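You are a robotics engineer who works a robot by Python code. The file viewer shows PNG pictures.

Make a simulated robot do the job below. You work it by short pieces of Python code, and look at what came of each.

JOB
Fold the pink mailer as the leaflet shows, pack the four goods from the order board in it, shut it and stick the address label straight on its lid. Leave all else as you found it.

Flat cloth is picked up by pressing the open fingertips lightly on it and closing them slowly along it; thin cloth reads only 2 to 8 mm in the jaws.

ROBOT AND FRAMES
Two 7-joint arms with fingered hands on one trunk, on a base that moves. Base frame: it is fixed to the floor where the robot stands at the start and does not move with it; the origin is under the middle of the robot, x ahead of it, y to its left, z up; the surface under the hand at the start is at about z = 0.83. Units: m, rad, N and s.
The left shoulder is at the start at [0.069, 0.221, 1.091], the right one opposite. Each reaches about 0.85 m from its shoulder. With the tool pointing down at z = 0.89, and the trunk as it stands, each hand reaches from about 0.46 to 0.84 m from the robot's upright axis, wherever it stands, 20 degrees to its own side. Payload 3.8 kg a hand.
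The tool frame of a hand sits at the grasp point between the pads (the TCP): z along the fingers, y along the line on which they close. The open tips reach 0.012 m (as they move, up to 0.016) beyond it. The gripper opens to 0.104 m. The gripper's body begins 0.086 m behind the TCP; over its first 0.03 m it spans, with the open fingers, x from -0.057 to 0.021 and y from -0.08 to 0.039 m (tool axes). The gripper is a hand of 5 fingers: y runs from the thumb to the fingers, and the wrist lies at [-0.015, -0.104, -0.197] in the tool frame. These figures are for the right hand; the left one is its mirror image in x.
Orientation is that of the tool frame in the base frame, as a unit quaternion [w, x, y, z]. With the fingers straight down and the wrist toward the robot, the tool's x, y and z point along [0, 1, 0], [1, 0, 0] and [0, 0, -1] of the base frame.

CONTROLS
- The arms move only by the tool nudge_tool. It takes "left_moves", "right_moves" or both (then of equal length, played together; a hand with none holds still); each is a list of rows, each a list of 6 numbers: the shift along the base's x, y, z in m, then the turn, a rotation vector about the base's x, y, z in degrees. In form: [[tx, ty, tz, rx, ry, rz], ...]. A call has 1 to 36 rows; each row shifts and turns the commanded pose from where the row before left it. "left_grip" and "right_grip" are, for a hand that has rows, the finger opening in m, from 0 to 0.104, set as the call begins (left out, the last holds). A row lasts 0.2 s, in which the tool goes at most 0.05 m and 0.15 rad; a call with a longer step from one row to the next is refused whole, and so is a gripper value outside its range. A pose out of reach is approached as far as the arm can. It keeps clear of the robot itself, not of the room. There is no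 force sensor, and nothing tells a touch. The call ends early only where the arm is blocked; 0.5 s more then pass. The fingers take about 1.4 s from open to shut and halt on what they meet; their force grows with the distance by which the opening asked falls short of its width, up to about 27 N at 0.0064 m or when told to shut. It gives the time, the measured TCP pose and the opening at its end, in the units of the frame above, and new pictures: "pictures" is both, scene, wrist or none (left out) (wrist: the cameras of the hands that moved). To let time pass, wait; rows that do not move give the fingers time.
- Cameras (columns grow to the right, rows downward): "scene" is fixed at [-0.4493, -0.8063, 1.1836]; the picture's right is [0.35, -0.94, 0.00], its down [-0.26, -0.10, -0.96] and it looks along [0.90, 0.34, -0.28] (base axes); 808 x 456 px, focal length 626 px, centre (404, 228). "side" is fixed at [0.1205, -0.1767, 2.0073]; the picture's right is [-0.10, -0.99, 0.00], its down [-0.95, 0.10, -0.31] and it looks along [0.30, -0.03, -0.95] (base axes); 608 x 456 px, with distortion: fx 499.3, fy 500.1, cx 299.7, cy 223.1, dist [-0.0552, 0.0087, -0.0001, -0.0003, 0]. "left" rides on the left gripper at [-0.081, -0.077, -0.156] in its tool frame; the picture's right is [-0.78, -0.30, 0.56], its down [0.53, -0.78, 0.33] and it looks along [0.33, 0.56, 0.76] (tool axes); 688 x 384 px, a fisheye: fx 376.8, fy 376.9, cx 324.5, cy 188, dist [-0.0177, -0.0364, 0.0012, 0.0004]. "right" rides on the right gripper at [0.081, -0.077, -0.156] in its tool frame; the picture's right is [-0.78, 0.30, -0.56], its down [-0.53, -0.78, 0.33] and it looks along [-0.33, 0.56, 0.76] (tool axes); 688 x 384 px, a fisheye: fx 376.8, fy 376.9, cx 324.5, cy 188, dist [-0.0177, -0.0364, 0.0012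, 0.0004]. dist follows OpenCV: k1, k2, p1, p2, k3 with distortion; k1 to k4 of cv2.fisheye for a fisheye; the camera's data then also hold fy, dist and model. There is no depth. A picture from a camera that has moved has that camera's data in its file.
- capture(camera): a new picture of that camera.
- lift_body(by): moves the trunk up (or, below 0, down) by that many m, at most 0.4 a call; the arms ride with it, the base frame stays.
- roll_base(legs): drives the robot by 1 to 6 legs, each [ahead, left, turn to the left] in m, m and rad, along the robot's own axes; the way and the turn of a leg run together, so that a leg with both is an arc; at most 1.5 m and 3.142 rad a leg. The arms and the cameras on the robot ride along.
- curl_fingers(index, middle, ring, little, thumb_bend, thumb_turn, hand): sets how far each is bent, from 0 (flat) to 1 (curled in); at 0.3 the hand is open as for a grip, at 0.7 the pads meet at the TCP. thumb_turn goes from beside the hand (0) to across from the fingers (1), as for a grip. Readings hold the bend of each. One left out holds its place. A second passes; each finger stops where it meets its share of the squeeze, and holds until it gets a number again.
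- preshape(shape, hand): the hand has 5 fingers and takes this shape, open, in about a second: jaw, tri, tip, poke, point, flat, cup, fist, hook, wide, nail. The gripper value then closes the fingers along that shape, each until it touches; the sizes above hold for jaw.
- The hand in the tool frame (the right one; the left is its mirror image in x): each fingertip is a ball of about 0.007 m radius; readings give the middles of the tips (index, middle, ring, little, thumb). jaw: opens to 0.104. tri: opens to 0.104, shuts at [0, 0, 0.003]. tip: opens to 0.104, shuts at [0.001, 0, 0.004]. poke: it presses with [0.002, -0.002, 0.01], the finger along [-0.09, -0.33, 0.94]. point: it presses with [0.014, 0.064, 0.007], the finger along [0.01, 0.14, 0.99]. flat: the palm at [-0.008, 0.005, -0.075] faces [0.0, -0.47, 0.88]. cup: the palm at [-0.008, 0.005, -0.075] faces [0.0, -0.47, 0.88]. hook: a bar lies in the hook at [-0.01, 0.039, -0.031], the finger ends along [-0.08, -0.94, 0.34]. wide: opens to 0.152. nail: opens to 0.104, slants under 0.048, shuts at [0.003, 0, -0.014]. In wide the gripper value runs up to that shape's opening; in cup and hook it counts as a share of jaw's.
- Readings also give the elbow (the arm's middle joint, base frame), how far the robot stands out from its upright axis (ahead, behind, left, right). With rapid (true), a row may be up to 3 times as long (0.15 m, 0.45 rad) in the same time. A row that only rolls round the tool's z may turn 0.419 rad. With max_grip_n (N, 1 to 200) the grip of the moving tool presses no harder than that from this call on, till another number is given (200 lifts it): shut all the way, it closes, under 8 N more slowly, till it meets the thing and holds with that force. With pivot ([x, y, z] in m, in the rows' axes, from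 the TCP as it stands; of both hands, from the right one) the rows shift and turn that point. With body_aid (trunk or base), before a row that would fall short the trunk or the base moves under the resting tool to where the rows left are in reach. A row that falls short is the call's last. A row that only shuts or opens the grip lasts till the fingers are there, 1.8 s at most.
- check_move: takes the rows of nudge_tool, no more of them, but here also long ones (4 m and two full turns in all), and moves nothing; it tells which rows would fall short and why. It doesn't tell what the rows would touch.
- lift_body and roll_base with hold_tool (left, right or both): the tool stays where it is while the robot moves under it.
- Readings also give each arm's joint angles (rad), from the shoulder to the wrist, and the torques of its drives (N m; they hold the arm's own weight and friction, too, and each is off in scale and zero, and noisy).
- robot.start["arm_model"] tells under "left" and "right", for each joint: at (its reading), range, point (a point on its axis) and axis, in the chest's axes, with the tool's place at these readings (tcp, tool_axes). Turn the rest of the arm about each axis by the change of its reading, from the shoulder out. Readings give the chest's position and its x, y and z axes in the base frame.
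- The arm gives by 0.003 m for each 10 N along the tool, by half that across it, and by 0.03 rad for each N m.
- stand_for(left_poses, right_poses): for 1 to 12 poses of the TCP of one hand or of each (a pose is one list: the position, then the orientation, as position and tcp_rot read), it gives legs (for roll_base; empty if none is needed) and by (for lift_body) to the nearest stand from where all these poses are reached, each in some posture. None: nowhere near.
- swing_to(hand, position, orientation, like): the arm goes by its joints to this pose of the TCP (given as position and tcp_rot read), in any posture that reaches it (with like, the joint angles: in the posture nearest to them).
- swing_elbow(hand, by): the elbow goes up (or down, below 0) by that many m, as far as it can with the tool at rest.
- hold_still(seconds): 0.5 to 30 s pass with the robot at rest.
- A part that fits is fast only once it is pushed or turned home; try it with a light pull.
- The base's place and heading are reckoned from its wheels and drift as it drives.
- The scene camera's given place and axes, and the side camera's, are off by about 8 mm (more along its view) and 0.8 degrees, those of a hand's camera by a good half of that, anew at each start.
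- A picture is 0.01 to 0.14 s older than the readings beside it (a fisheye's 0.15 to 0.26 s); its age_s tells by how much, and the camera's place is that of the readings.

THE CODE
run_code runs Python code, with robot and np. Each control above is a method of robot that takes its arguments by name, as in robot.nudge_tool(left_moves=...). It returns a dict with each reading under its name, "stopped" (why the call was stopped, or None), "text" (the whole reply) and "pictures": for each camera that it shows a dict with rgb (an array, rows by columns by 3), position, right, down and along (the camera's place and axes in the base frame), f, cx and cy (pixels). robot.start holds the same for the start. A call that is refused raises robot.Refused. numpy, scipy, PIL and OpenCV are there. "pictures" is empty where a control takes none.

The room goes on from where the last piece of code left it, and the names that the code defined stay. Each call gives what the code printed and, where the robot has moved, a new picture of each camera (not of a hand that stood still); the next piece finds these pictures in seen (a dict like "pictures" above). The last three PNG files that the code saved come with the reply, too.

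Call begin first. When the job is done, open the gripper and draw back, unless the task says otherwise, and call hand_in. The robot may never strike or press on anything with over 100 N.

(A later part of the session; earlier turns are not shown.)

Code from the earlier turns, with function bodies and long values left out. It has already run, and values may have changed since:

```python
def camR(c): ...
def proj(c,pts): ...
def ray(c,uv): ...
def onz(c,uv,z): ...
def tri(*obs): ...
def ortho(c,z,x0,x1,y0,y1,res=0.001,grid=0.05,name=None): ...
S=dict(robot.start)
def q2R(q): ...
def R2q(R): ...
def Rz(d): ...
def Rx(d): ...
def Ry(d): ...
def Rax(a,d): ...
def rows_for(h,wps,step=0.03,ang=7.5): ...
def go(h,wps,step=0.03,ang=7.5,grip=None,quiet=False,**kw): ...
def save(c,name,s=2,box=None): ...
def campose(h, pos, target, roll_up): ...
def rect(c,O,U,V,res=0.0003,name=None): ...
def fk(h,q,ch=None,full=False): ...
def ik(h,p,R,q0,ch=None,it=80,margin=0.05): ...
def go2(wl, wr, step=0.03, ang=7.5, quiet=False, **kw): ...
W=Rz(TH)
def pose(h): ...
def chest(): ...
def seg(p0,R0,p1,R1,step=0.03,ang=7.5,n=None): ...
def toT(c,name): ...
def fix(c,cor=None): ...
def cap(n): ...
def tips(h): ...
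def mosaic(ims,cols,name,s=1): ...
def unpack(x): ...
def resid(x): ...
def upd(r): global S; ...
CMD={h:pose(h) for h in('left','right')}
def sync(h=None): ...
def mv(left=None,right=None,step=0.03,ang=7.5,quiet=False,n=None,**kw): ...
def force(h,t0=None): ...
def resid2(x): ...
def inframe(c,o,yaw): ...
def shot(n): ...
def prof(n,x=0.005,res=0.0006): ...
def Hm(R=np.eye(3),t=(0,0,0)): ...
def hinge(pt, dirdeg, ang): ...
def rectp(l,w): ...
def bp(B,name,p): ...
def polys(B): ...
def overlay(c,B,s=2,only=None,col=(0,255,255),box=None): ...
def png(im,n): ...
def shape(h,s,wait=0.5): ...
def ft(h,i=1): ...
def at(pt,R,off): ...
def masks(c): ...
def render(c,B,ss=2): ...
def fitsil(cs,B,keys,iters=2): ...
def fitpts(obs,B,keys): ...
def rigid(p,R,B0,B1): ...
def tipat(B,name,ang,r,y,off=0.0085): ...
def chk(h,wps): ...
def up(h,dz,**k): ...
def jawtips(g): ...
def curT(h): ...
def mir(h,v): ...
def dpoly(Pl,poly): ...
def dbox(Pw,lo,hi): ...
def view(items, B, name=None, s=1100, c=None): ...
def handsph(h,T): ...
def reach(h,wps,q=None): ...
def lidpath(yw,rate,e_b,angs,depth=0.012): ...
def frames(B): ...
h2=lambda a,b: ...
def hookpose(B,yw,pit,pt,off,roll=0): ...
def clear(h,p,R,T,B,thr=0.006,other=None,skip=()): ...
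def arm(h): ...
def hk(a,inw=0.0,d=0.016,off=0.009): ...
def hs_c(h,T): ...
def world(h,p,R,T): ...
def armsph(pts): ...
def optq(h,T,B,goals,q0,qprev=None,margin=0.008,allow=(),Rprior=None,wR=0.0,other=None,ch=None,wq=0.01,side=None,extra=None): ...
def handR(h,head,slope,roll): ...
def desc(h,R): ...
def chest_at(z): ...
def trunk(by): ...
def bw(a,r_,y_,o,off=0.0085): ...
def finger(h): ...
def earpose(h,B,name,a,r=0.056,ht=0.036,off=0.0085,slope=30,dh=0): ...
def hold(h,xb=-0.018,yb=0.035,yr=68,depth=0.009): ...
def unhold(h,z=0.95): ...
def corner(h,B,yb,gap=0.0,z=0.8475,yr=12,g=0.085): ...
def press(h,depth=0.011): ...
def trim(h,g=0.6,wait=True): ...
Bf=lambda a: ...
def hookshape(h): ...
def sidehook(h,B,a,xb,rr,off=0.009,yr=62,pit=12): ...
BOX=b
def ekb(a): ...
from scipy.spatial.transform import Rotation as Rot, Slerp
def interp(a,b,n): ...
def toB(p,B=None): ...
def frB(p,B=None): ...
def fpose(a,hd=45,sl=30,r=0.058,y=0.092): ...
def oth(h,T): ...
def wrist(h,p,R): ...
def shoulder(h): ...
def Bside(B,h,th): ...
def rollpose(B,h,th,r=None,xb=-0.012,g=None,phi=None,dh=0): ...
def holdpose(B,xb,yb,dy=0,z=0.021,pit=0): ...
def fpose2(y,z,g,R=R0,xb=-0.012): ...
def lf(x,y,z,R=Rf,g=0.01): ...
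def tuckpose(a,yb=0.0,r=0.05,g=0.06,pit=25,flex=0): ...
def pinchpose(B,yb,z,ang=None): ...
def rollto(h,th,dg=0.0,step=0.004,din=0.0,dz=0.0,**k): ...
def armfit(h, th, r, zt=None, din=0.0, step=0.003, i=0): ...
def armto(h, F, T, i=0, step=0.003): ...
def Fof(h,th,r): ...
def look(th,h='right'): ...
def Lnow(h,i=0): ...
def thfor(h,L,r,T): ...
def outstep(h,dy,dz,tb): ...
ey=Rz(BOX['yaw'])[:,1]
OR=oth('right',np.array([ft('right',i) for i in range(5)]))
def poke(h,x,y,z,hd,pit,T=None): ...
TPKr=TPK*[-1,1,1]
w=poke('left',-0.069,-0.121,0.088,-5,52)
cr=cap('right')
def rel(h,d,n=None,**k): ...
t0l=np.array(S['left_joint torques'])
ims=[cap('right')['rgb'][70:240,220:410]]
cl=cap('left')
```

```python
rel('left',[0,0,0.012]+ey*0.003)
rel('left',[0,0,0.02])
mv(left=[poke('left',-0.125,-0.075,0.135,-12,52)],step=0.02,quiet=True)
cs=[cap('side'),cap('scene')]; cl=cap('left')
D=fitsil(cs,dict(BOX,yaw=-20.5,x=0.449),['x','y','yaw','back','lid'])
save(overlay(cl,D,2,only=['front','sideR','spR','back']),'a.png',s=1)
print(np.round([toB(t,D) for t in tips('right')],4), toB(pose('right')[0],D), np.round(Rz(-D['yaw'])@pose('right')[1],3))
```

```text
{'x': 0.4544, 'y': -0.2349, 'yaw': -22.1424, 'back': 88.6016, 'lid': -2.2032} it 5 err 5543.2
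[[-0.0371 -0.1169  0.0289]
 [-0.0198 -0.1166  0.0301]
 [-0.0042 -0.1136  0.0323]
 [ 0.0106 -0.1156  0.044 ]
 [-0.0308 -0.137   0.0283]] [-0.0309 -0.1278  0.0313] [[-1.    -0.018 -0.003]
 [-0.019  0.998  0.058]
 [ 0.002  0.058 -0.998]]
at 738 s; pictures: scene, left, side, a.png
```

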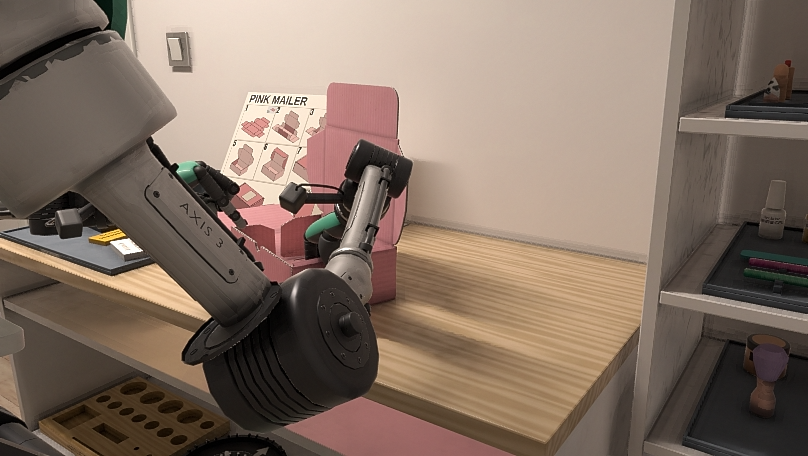

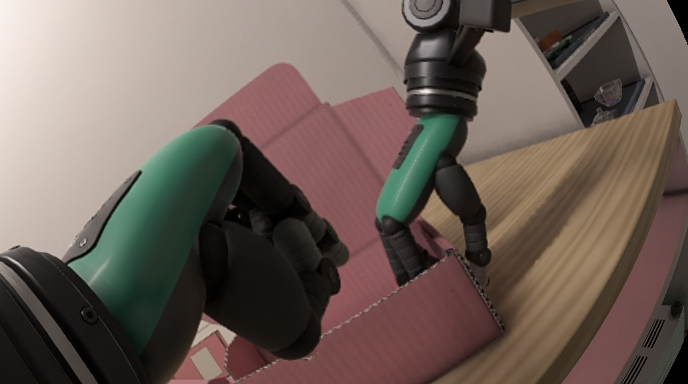

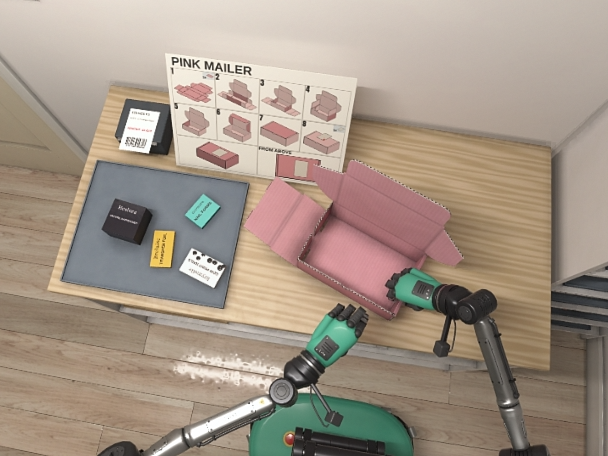

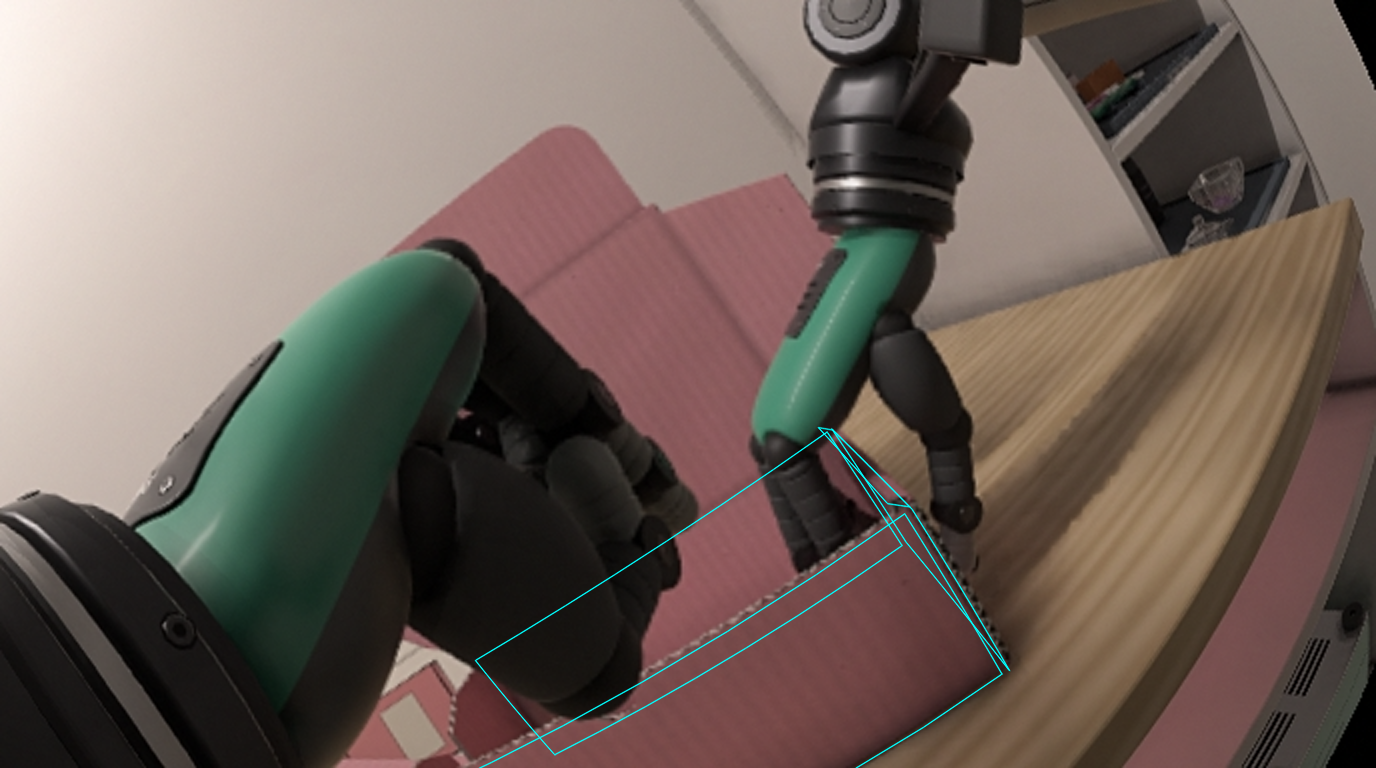

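```python
BOX.update(x=0.4544,y=-0.2349,yaw=-22.1,back=88.6,lid=-2.2,front=91)
ex=Rz(BOX['yaw'])[:,0]; ey=Rz(BOX['yaw'])[:,1]
p,R=CMD['right']
Q=Rot.from_rotvec(ex*np.radians(19)).as_matrix()
w=(p+[0,0,-0.006],Q@R)
print(np.round(Rz(-BOX['yaw'])@w[1],2), toB(w[0]))
mv(right=[w],step=0.003,ang=2,quiet=True)
t0r=np.array(S['right_joint torques'])
print(np.round([toB(t)[1:] for t in tips('right')],4).tolist(), toB(pose('right')[0]))
cl=cap('left'); cr=cap('right')
mosaic([cl['rgb'][150:340,350:540],cr['rgb'][130:320,200:440]],2,'a.png',s=3.5)
```

```text
[[-1.   -0.03 -0.  ]
 [-0.03  0.93  0.38]
 [-0.01  0.38 -0.93]] [-0.0335 -0.1279  0.0248]
[[-0.1169, 0.0293], [-0.1167, 0.0302], [-0.1158, 0.0344], [-0.1208, 0.0456], [-0.1371, 0.022]] [-0.0318 -0.1289  0.0285]
at 740 s; pictures: scene, right, side, a.png
```

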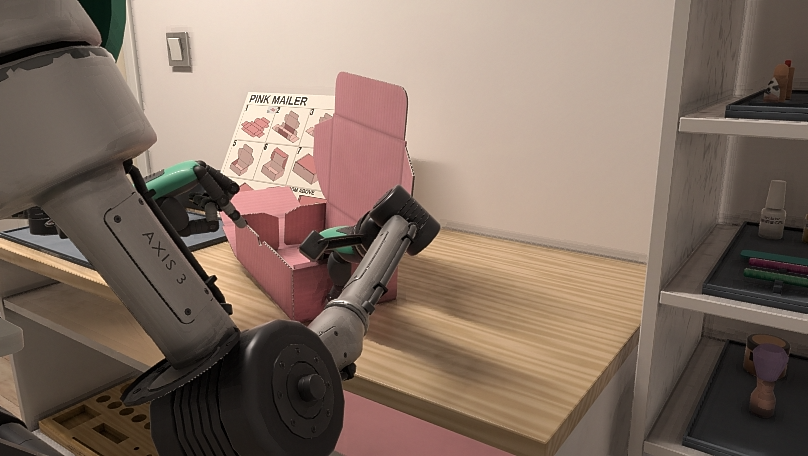

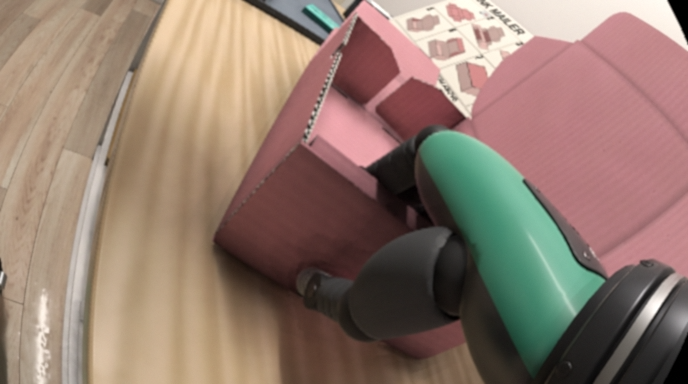

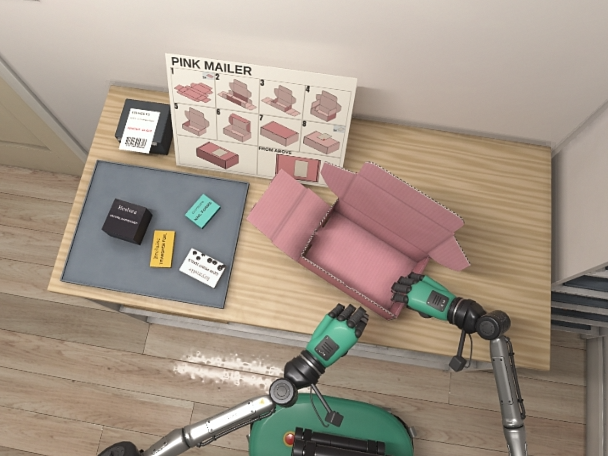

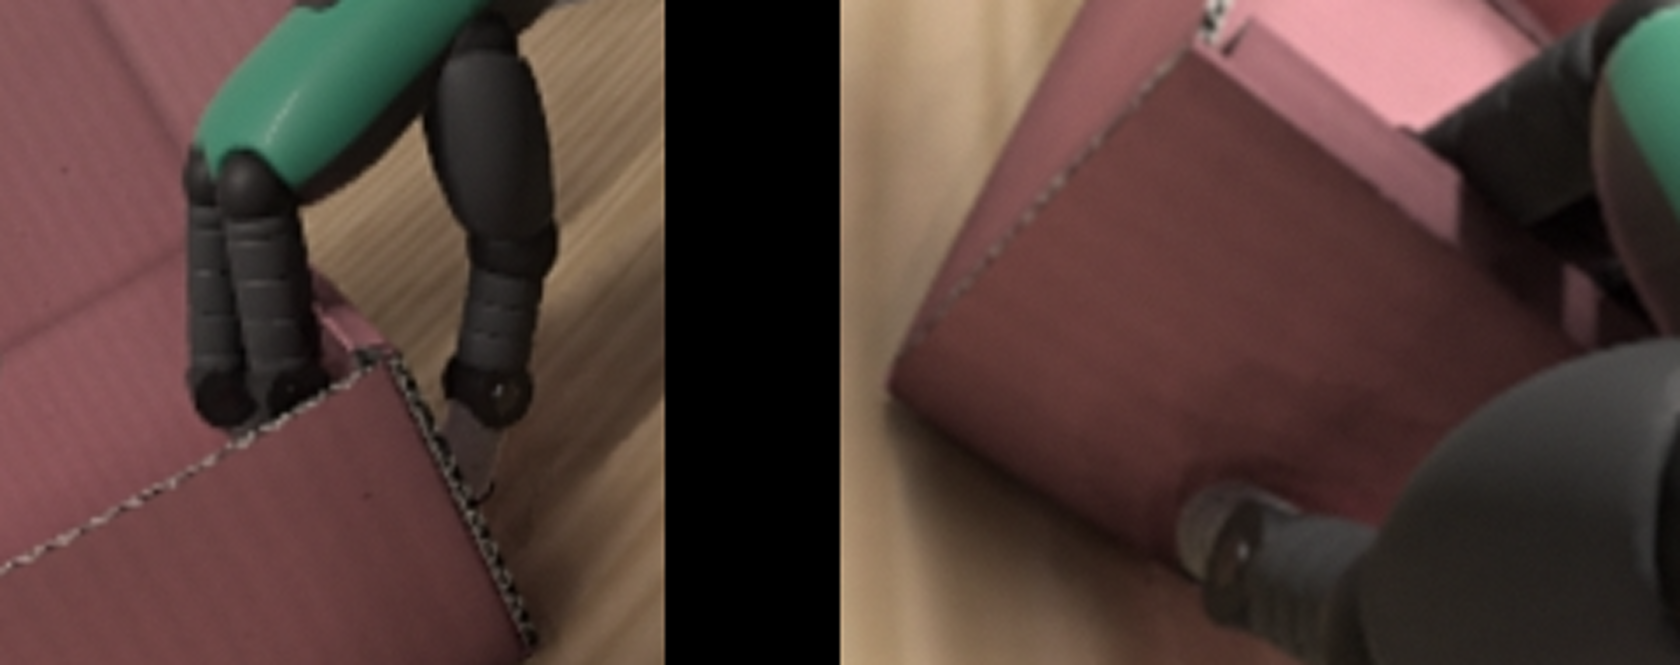

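```python
p,R=CMD['right']
Q=Rot.from_rotvec(ex*np.radians(-12)).as_matrix()
mv(right=[(p+[0,0,0.002],Q@R)],step=0.003,ang=2,quiet=True)
Rl=holdpose(BOX,0,0)[1]
mv(left=[(frB([-0.10,0.02,0.17]),Rl)],step=0.025,quiet=True)
shape('left','jaw',0.5)
mv(left=[(frB([-0.02,0.04,0.14]),Rl)],left_grip=0.085,step=0.02,quiet=True)
cs=[cap('side'),cap('scene')]; cl=cap('left')
D=fitsil(cs,dict(BOX),['x','y','yaw','back','lid'])
save(overlay(cl,D,2),'a.png',s=1)
mosaic([overlay(cs[1],D,2,box=(200,60,544,352)),overlay(cs[0],D,2,box=(240,100,540,392))],2,'b.png')
```

```text
{'x': 0.4574, 'y': -0.2368, 'yaw': -23.8153, 'back': 88.516, 'lid': -1.851} it 5 err 4703.7
at 747 s; pictures: scene, right, left, side, a.png, b.png
```

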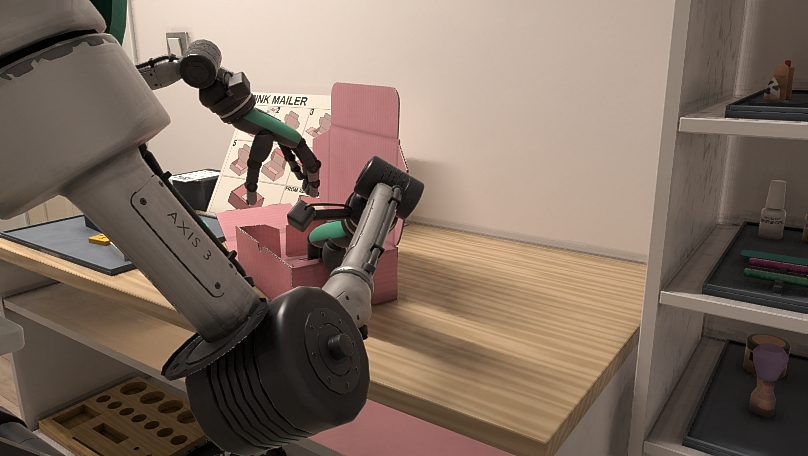

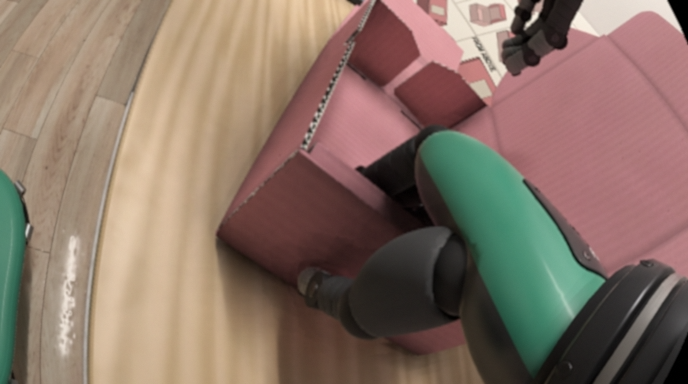

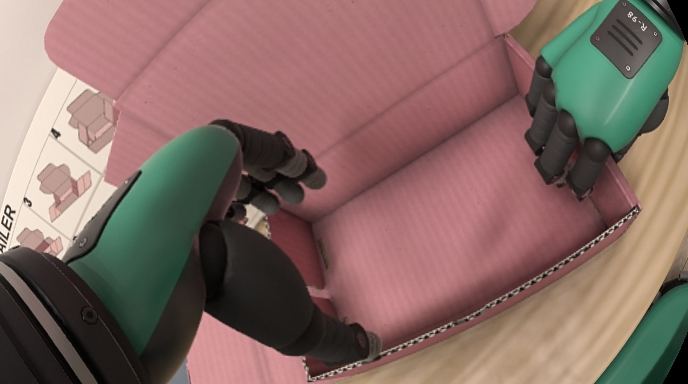

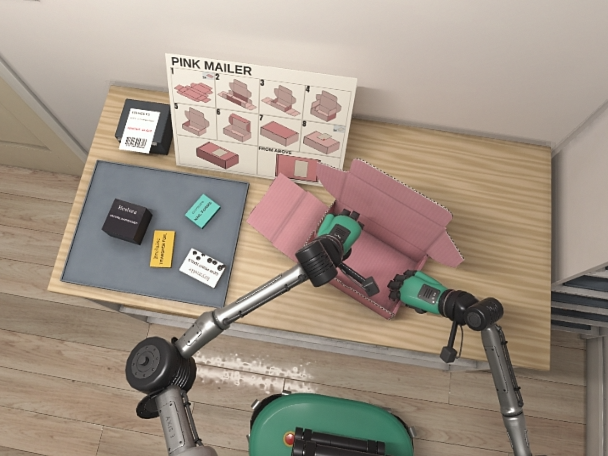

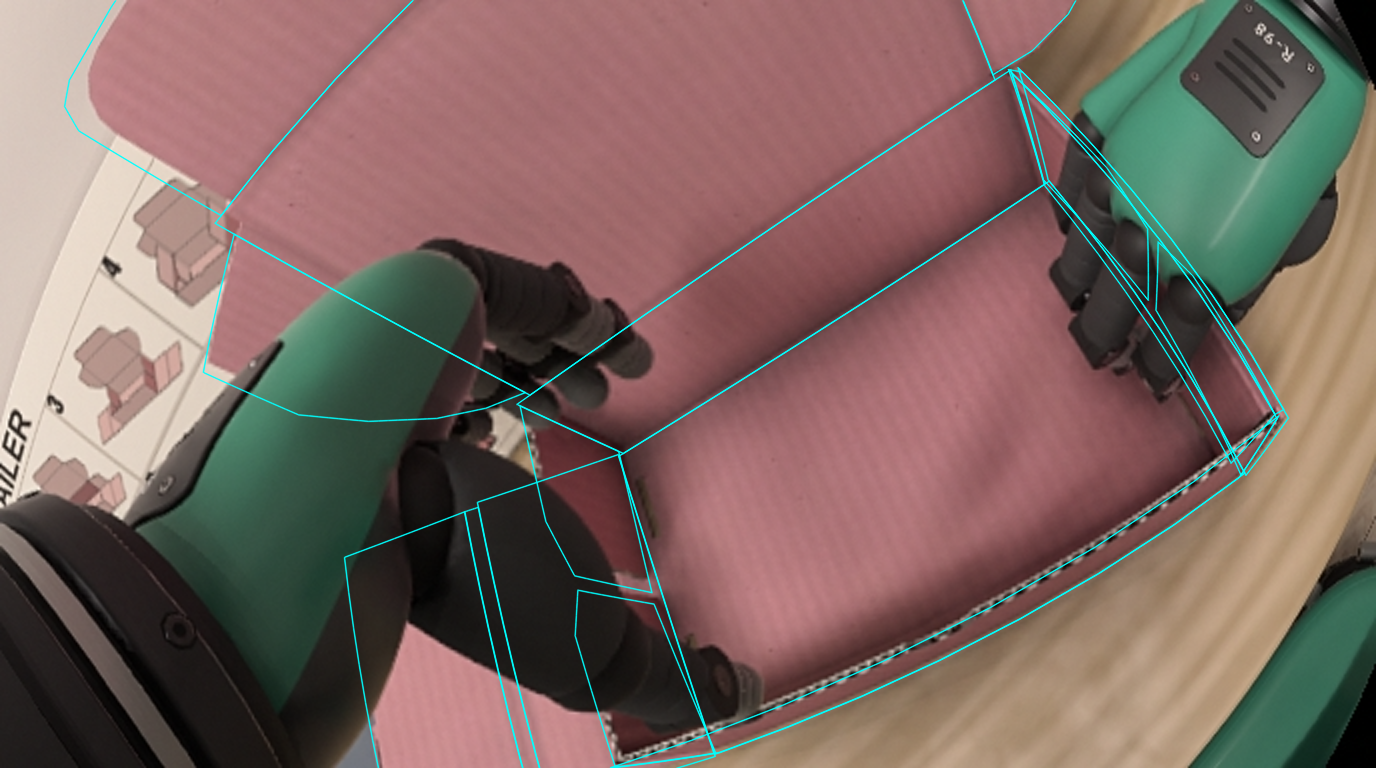

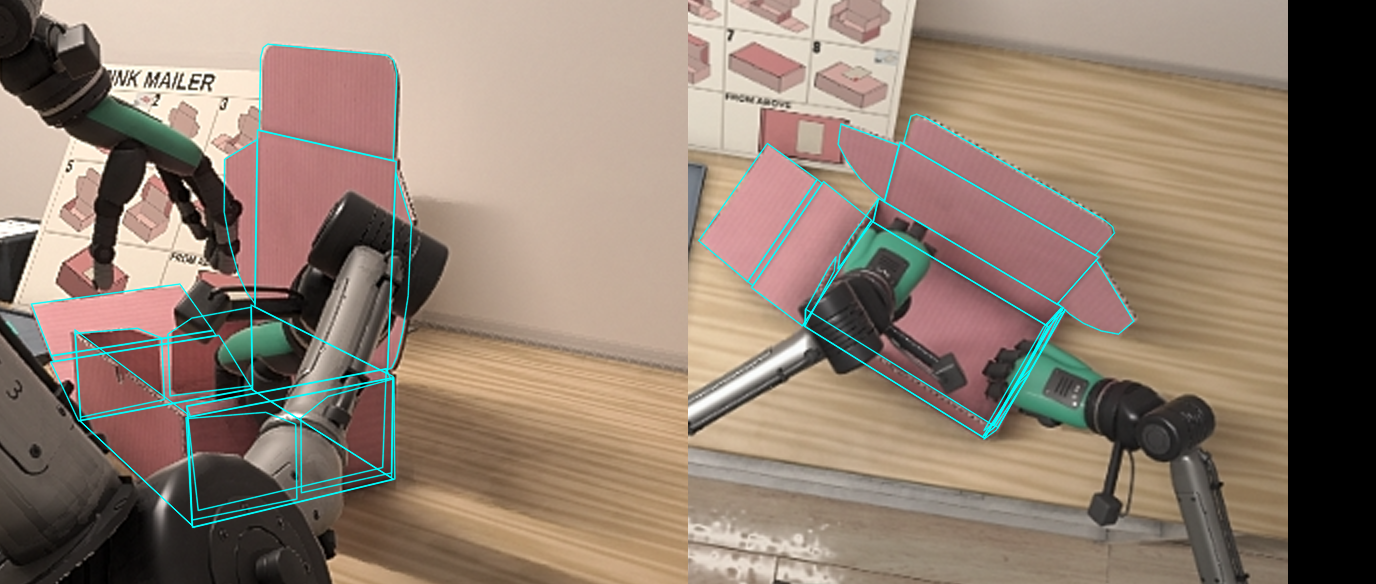

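```python
BOX.update(x=0.4574,y=-0.2368,yaw=-23.8,back=88.5,lid=-2,front=90)
ex=Rz(BOX['yaw'])[:,0]; ey=Rz(BOX['yaw'])[:,1]
LH=holdpose(BOX,0.001,0.022,0,z=0.021)
mv(left=[(LH[0]+[0,0,0.09],LH[1]),LH],step=0.02,quiet=True)
t0l=press('left')
mv(right=[CMD['right']],right_grip=0.016,max_grip_n=200,quiet=True)
upd(robot.hold_still(seconds=0.5))
print(S['right_finger_gap'],np.round([toB(t) for t in tips('right')],4).tolist(), toB(pose('right')[0]))
cl=cap('left'); save(overlay(cl,BOX,3,box=(380,0,688,300),only=['floor']),'a.png',s=1)
```

```text
hold force [ 0.6  1.4 15.1] [0.8409 0.8417 0.8442 0.8595 0.8407]
0.0138 [[-0.0364, -0.1127, 0.0258], [-0.0191, -0.1134, 0.0275], [-0.004, -0.1123, 0.0304], [0.0127, -0.1124, 0.0425], [-0.0295, -0.1395, 0.0227]] [-0.0294 -0.128   0.0273]
at 753 s; pictures: scene, right, left, side, a.png
```

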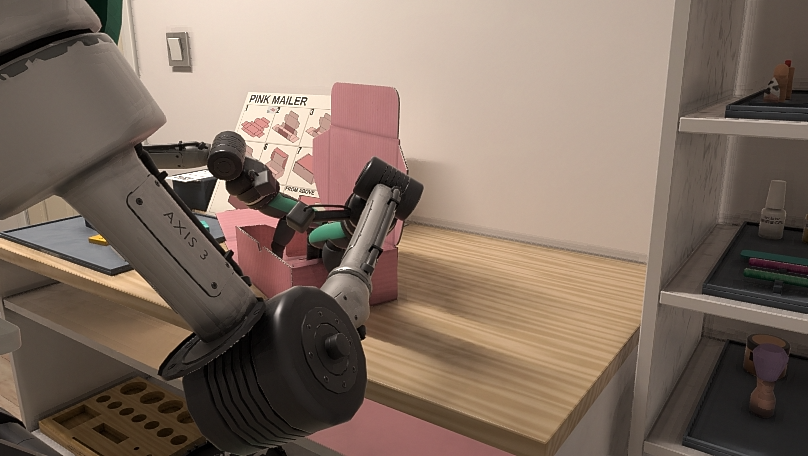

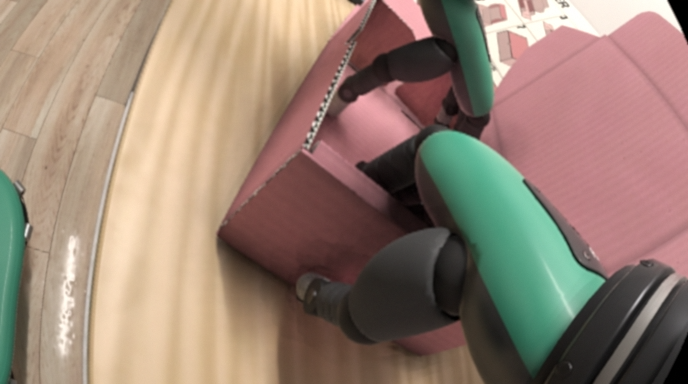

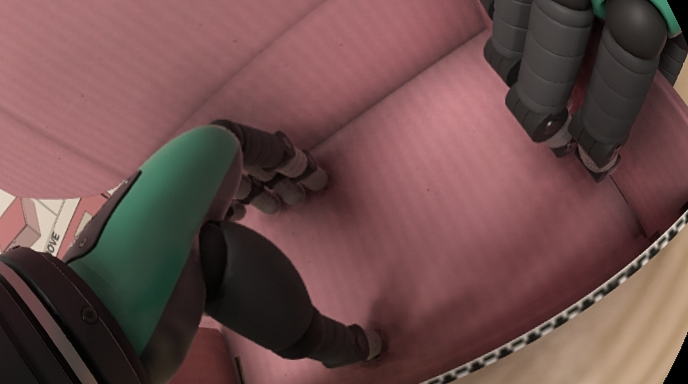

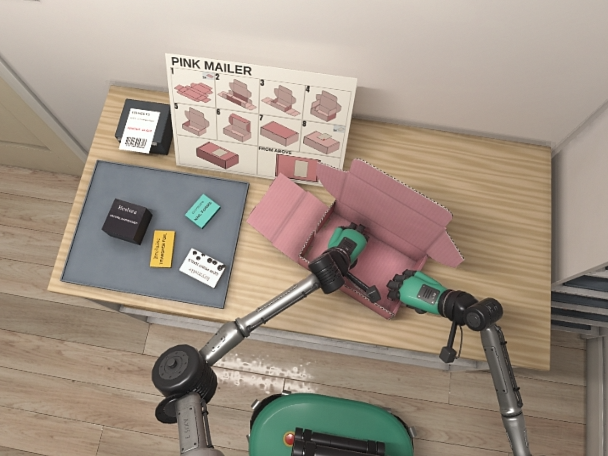

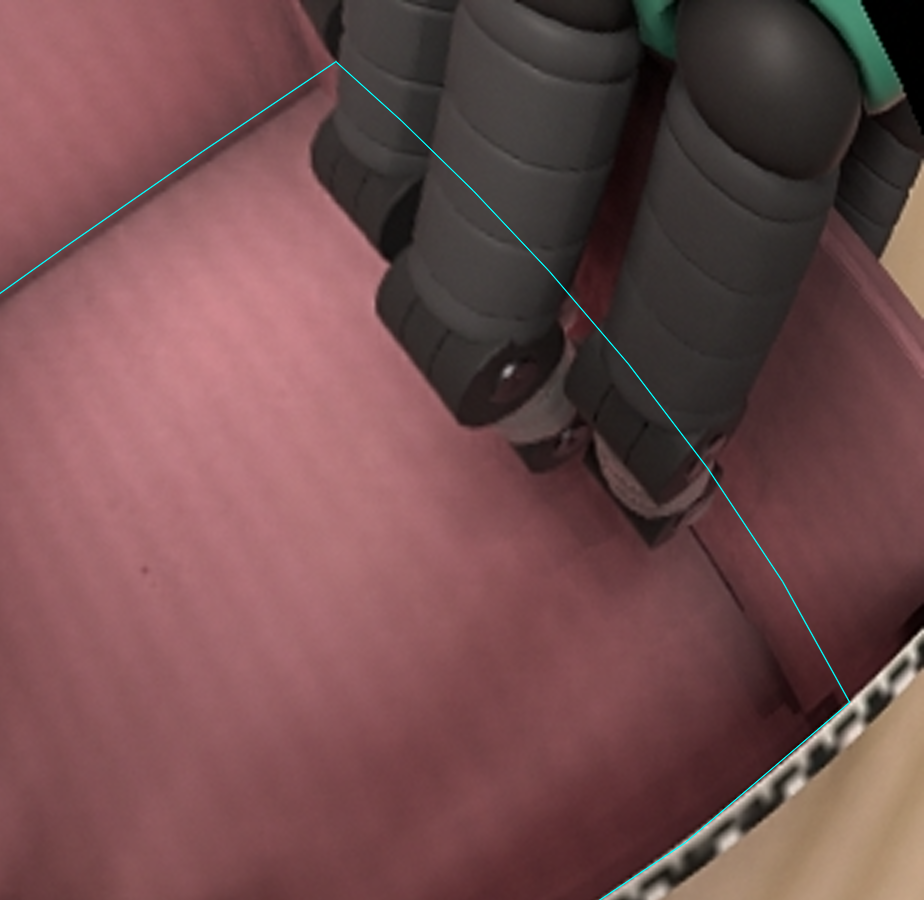

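```python
c0=cap('left')
mv(right=[CMD['right']],right_grip=0.034,quiet=True)
upd(robot.hold_still(seconds=0.5))
print(S['right_finger_gap'],np.round([toB(t) for t in tips('right')],4).tolist(), toB(pose('right')[0]))
c1=cap('left')
def enh(im): 
    im=im.astype(float); return np.clip((im/255)**0.7*300,0,255).astype(np.uint8)
mosaic([enh(c['rgb'][0:280,440:688]) for c in (c0,c1)],2,'a.png',s=3)
```

```text
0.0347 [[-0.0373, -0.1019, 0.0271], [-0.0209, -0.102, 0.0273], [-0.0051, -0.1032, 0.0313], [0.0114, -0.1028, 0.0438], [-0.0296, -0.1527, 0.0189]] [-0.0305 -0.1281  0.0265]
at 754 s; pictures: scene, right, side, a.png
```

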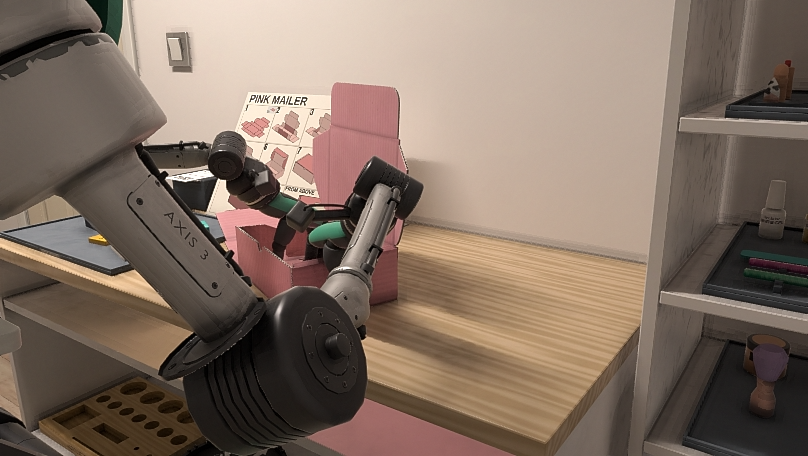

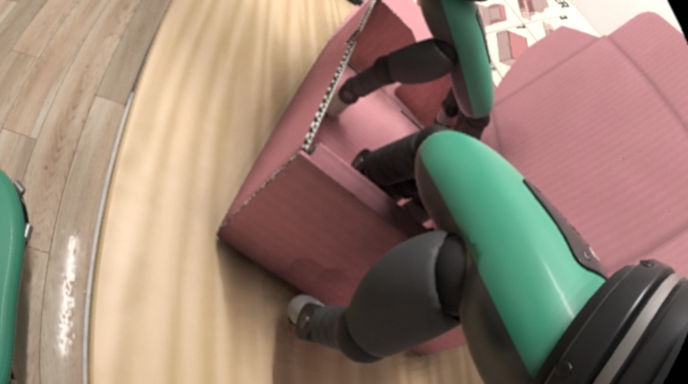

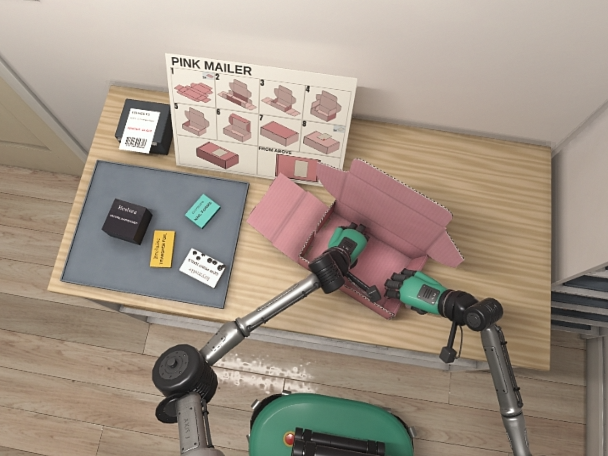

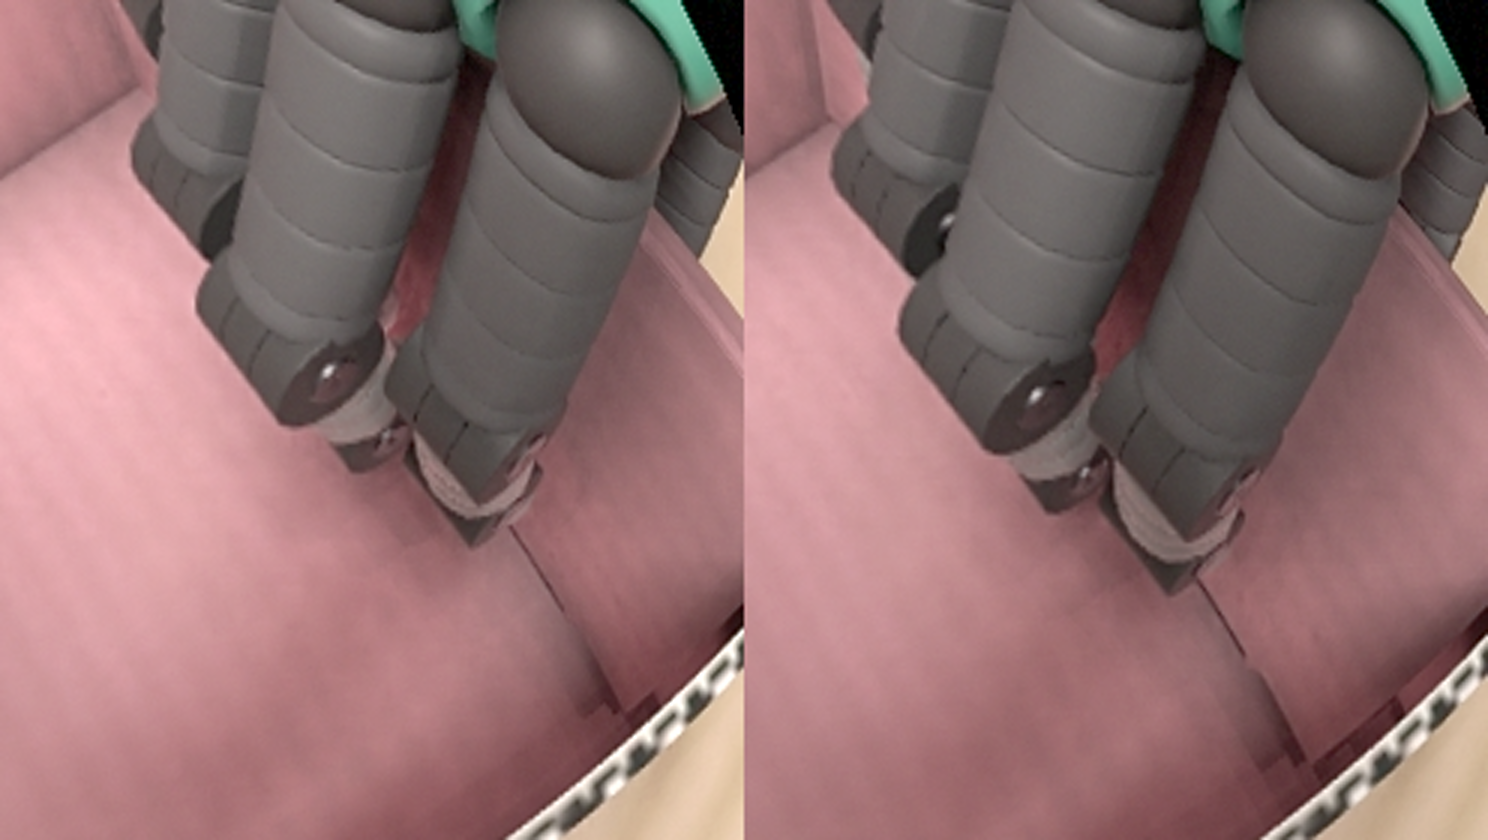

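```python
upd(robot.curl_fingers(thumb_turn=0.35,thumb_bend=0.25,hand='right'))
print('thumb',np.round(ft('right',4),4),np.round(toB(tips('right')[4]),4))
for b in (0.62,0.70,0.77,0.84):
    y=min(toB(t)[1] for t in tips('right')[:3])
    rel('right',ey*(-0.099-y))
    upd(robot.curl_fingers(index=b,middle=b,ring=b,little=b-0.04,hand='right'))
    print(b,S['right_bend'],np.round([ft('right',i)[1:] for i in range(4)],4).tolist(),np.round([toB(t)[1:] for t in tips('right')[:4]],4).tolist(),np.round(toB(pose('right')[0]),4))
```

```text
thumb [ 0.051  -0.0626 -0.0099] [-0.0781 -0.1938  0.0244]
0.62 [0.62, 0.6, 0.62, 0.57, 0.3, 0.35] [[0.0177, 0.0039], [0.0209, 0.0031], [0.0192, -0.0002], [0.026, -0.0125]] [[-0.1056, 0.0259], [-0.1018, 0.0273], [-0.1033, 0.0304], [-0.0981, 0.0439]] [-0.0289 -0.1234  0.0266]
0.7 [0.7, 0.7, 0.7, 0.66, 0.3, 0.35] [[0.0059, 0.0038], [0.0039, 0.0056], [0.0084, 0.0], [0.0146, -0.0116]] [[-0.1094, 0.0233], [-0.1103, 0.0213], [-0.1061, 0.0277], [-0.1014, 0.0403]] [-0.0314 -0.1156  0.026 ]
0.77 [0.76, 0.77, 0.78, 0.73, 0.3, 0.35] [[-0.0066, -0.0067], [-0.0053, -0.0088], [-0.0082, -0.0149], [0.0027, -0.0162]] [[-0.1116, 0.0304], [-0.1101, 0.0328], [-0.1133, 0.0384], [-0.1021, 0.0417]] [-0.0299 -0.1038  0.025 ]
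0.84 [0.82, 0.84, 0.85, 0.8, 0.33, 0.35] [[-0.0156, -0.0172], [-0.0128, -0.0238], [-0.0158, -0.032], [-0.0099, -0.0278]] [[-0.11, 0.0407], [-0.1078, 0.0477], [-0.1115, 0.0554], [-0.1044, 0.0523]] [-0.0289 -0.0914  0.0265]
at 765 s; pictures: scene, right, left, side
```

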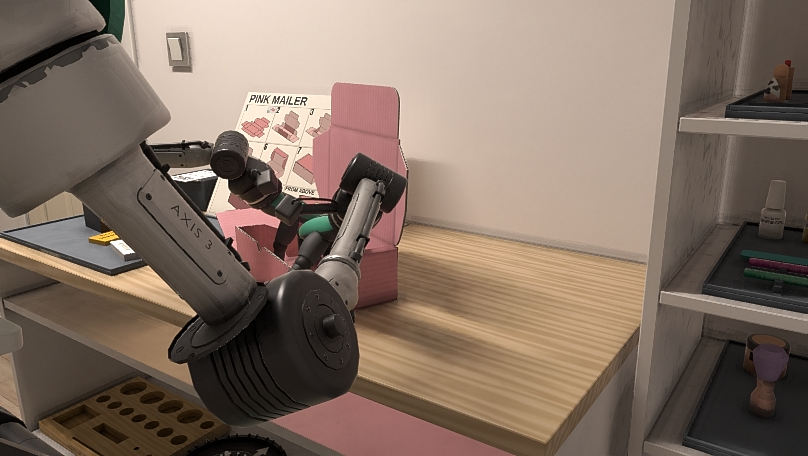

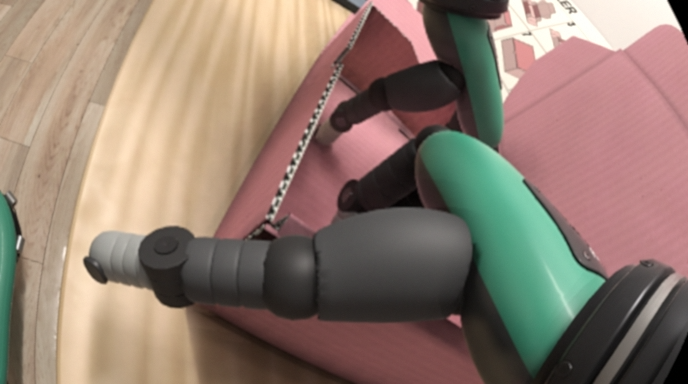

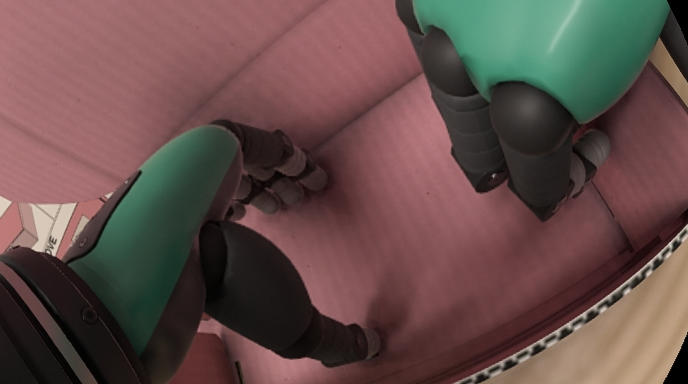

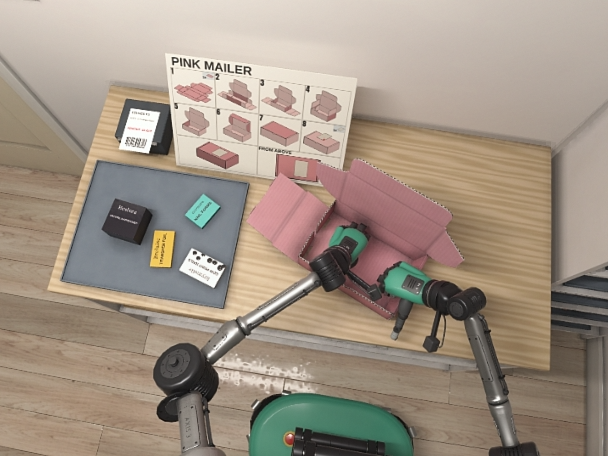

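```python
upd(robot.curl_fingers(thumb_turn=0.0,thumb_bend=0.1,ring=0.80,little=0.78,hand='right'))
print('thumb',np.round(ft('right',4),4),np.round(toB(tips('right')[4]),4))
p,R=CMD['right']; piv=tips('right')[0]
phi=np.degrees(np.arcsin(pose('right')[1][2,1])); print(phi)
ws=[]
tgt=frB([toB(piv)[0]+0.012,-0.109,0.034])
for t in np.linspace(0,1,5)[1:]:
    Q=Rot.from_rotvec(ex*np.radians((27-phi)*t)).as_matrix()
    ws.append((piv+(tgt-piv)*t+Q@(p-piv),Q@R))
mv(right=ws,step=0.003,ang=2,quiet=True)
t0r=np.array(S['right_joint torques'])
print(np.round([toB(t) for t in tips('right')],4).tolist(),np.round(toB(pose('right')[0]),4))
ims=[cap('right')['rgb'][90:330,200:480]]
for k in range(3):
    rel('right',[0,0,-0.004])
    print(np.round(toB(tips('right')[0]),4),np.round(force('right',t0r),1),np.round(toB(pose('right')[0])-toB(CMD['right'][0]),4))
ims.append(cap('right')['rgb'][90:330,200:480])
mosaic(ims,2,'a.png',s=2.5)
```

```text
thumb [ 0.1084 -0.0408 -0.0867] [-0.1355 -0.1525  0.1043]
10.119706792041832
[[-0.0217, -0.1099, 0.0336], [-0.0085, -0.1083, 0.0404], [0.0065, -0.1055, 0.0379], [0.0221, -0.0993, 0.0449], [-0.1236, -0.1679, 0.0815]] [-0.0185 -0.0865  0.0249]
[-0.0215 -0.1094  0.0306] [ 0.  -1.8 -0.2] [0.003  0.0009 0.    ]
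[-0.0228 -0.1094  0.0259] [ 1.9 -0.1 -1. ] [ 0.0017  0.001  -0.0007]
[-0.0221 -0.1098  0.0231] [ 0.5 -1.7 -0.2] [0.0024 0.0005 0.0005]
at 772 s; pictures: scene, right, side, a.png
```

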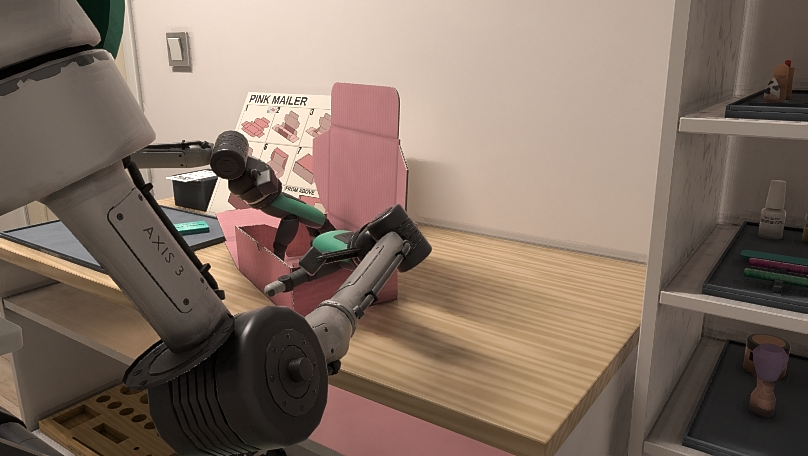

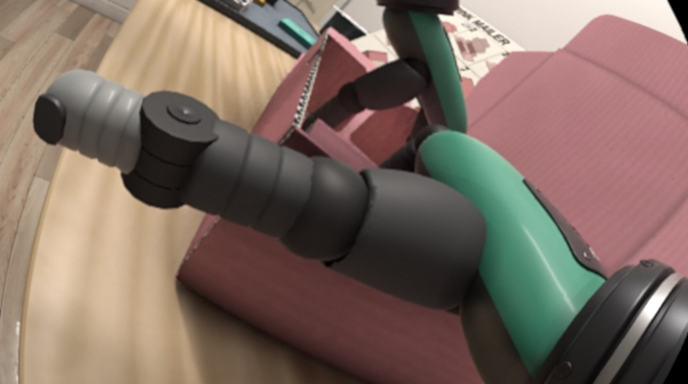

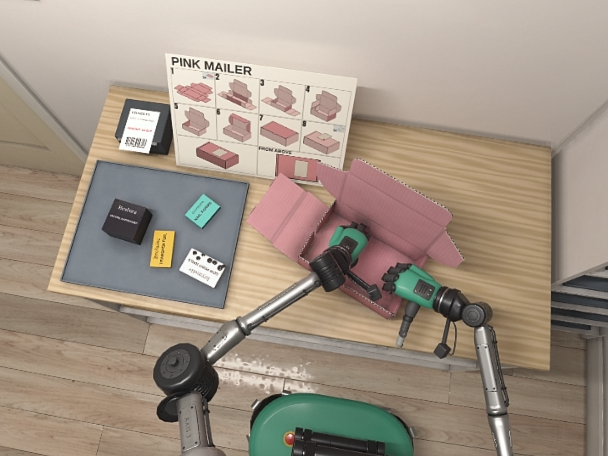

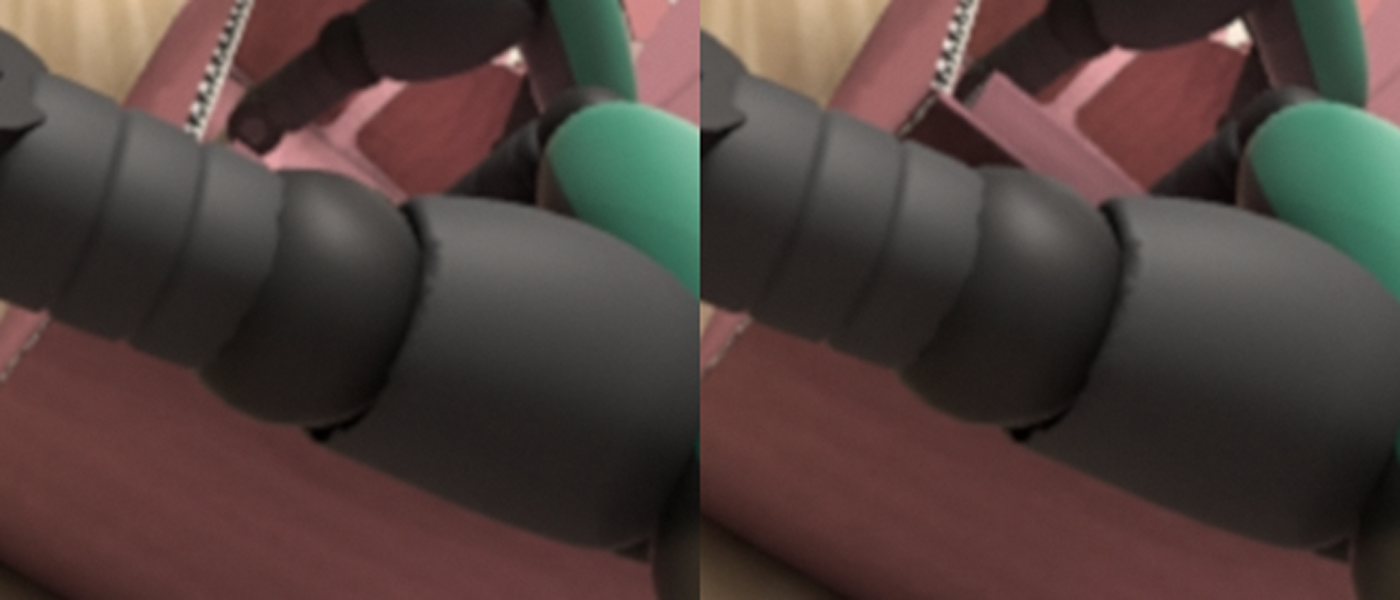

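```python
ims=[]
for k in range(4):
    rel('right',[0,0,-0.004])
    f=force('right',t0r)
    print(np.round(toB(tips('right')[0]),4),np.round(f,1),np.round(toB(pose('right')[0])-toB(CMD['right'][0]),4),S['right_bend'])
    ims.append(cap('right')['rgb'][80:200,260:420])
    if f[2]>14: break
mosaic(ims,4,'a.png',s=3)
save(enh(cap('left')['rgb'][0:300,400:688]),'b.png',s=2.5)
```

```text
[-0.0214 -0.1104  0.0197] [ 0.6 -0.   2.1] [ 0.0031 -0.0001  0.0011] [0.82, 0.84, 0.8, 0.77, 0.11, 0.0]
[-0.0216 -0.1109  0.0179] [-0.5 -0.9  6.3] [ 0.003  -0.0006  0.0033] [0.82, 0.84, 0.8, 0.77, 0.11, 0.0]
[-0.0218 -0.1157  0.0207] [-1.2 -0.3 11.9] [ 0.0035 -0.0001  0.0077] [0.84, 0.84, 0.8, 0.77, 0.11, 0.0]
[-0.0218 -0.1166  0.018 ] [-2.9 -0.5 17.2] [ 0.0039 -0.0002  0.0093] [0.84, 0.84, 0.8, 0.77, 0.1, 0.0]
at 776 s; pictures: scene, right, side, a.png, b.png
```

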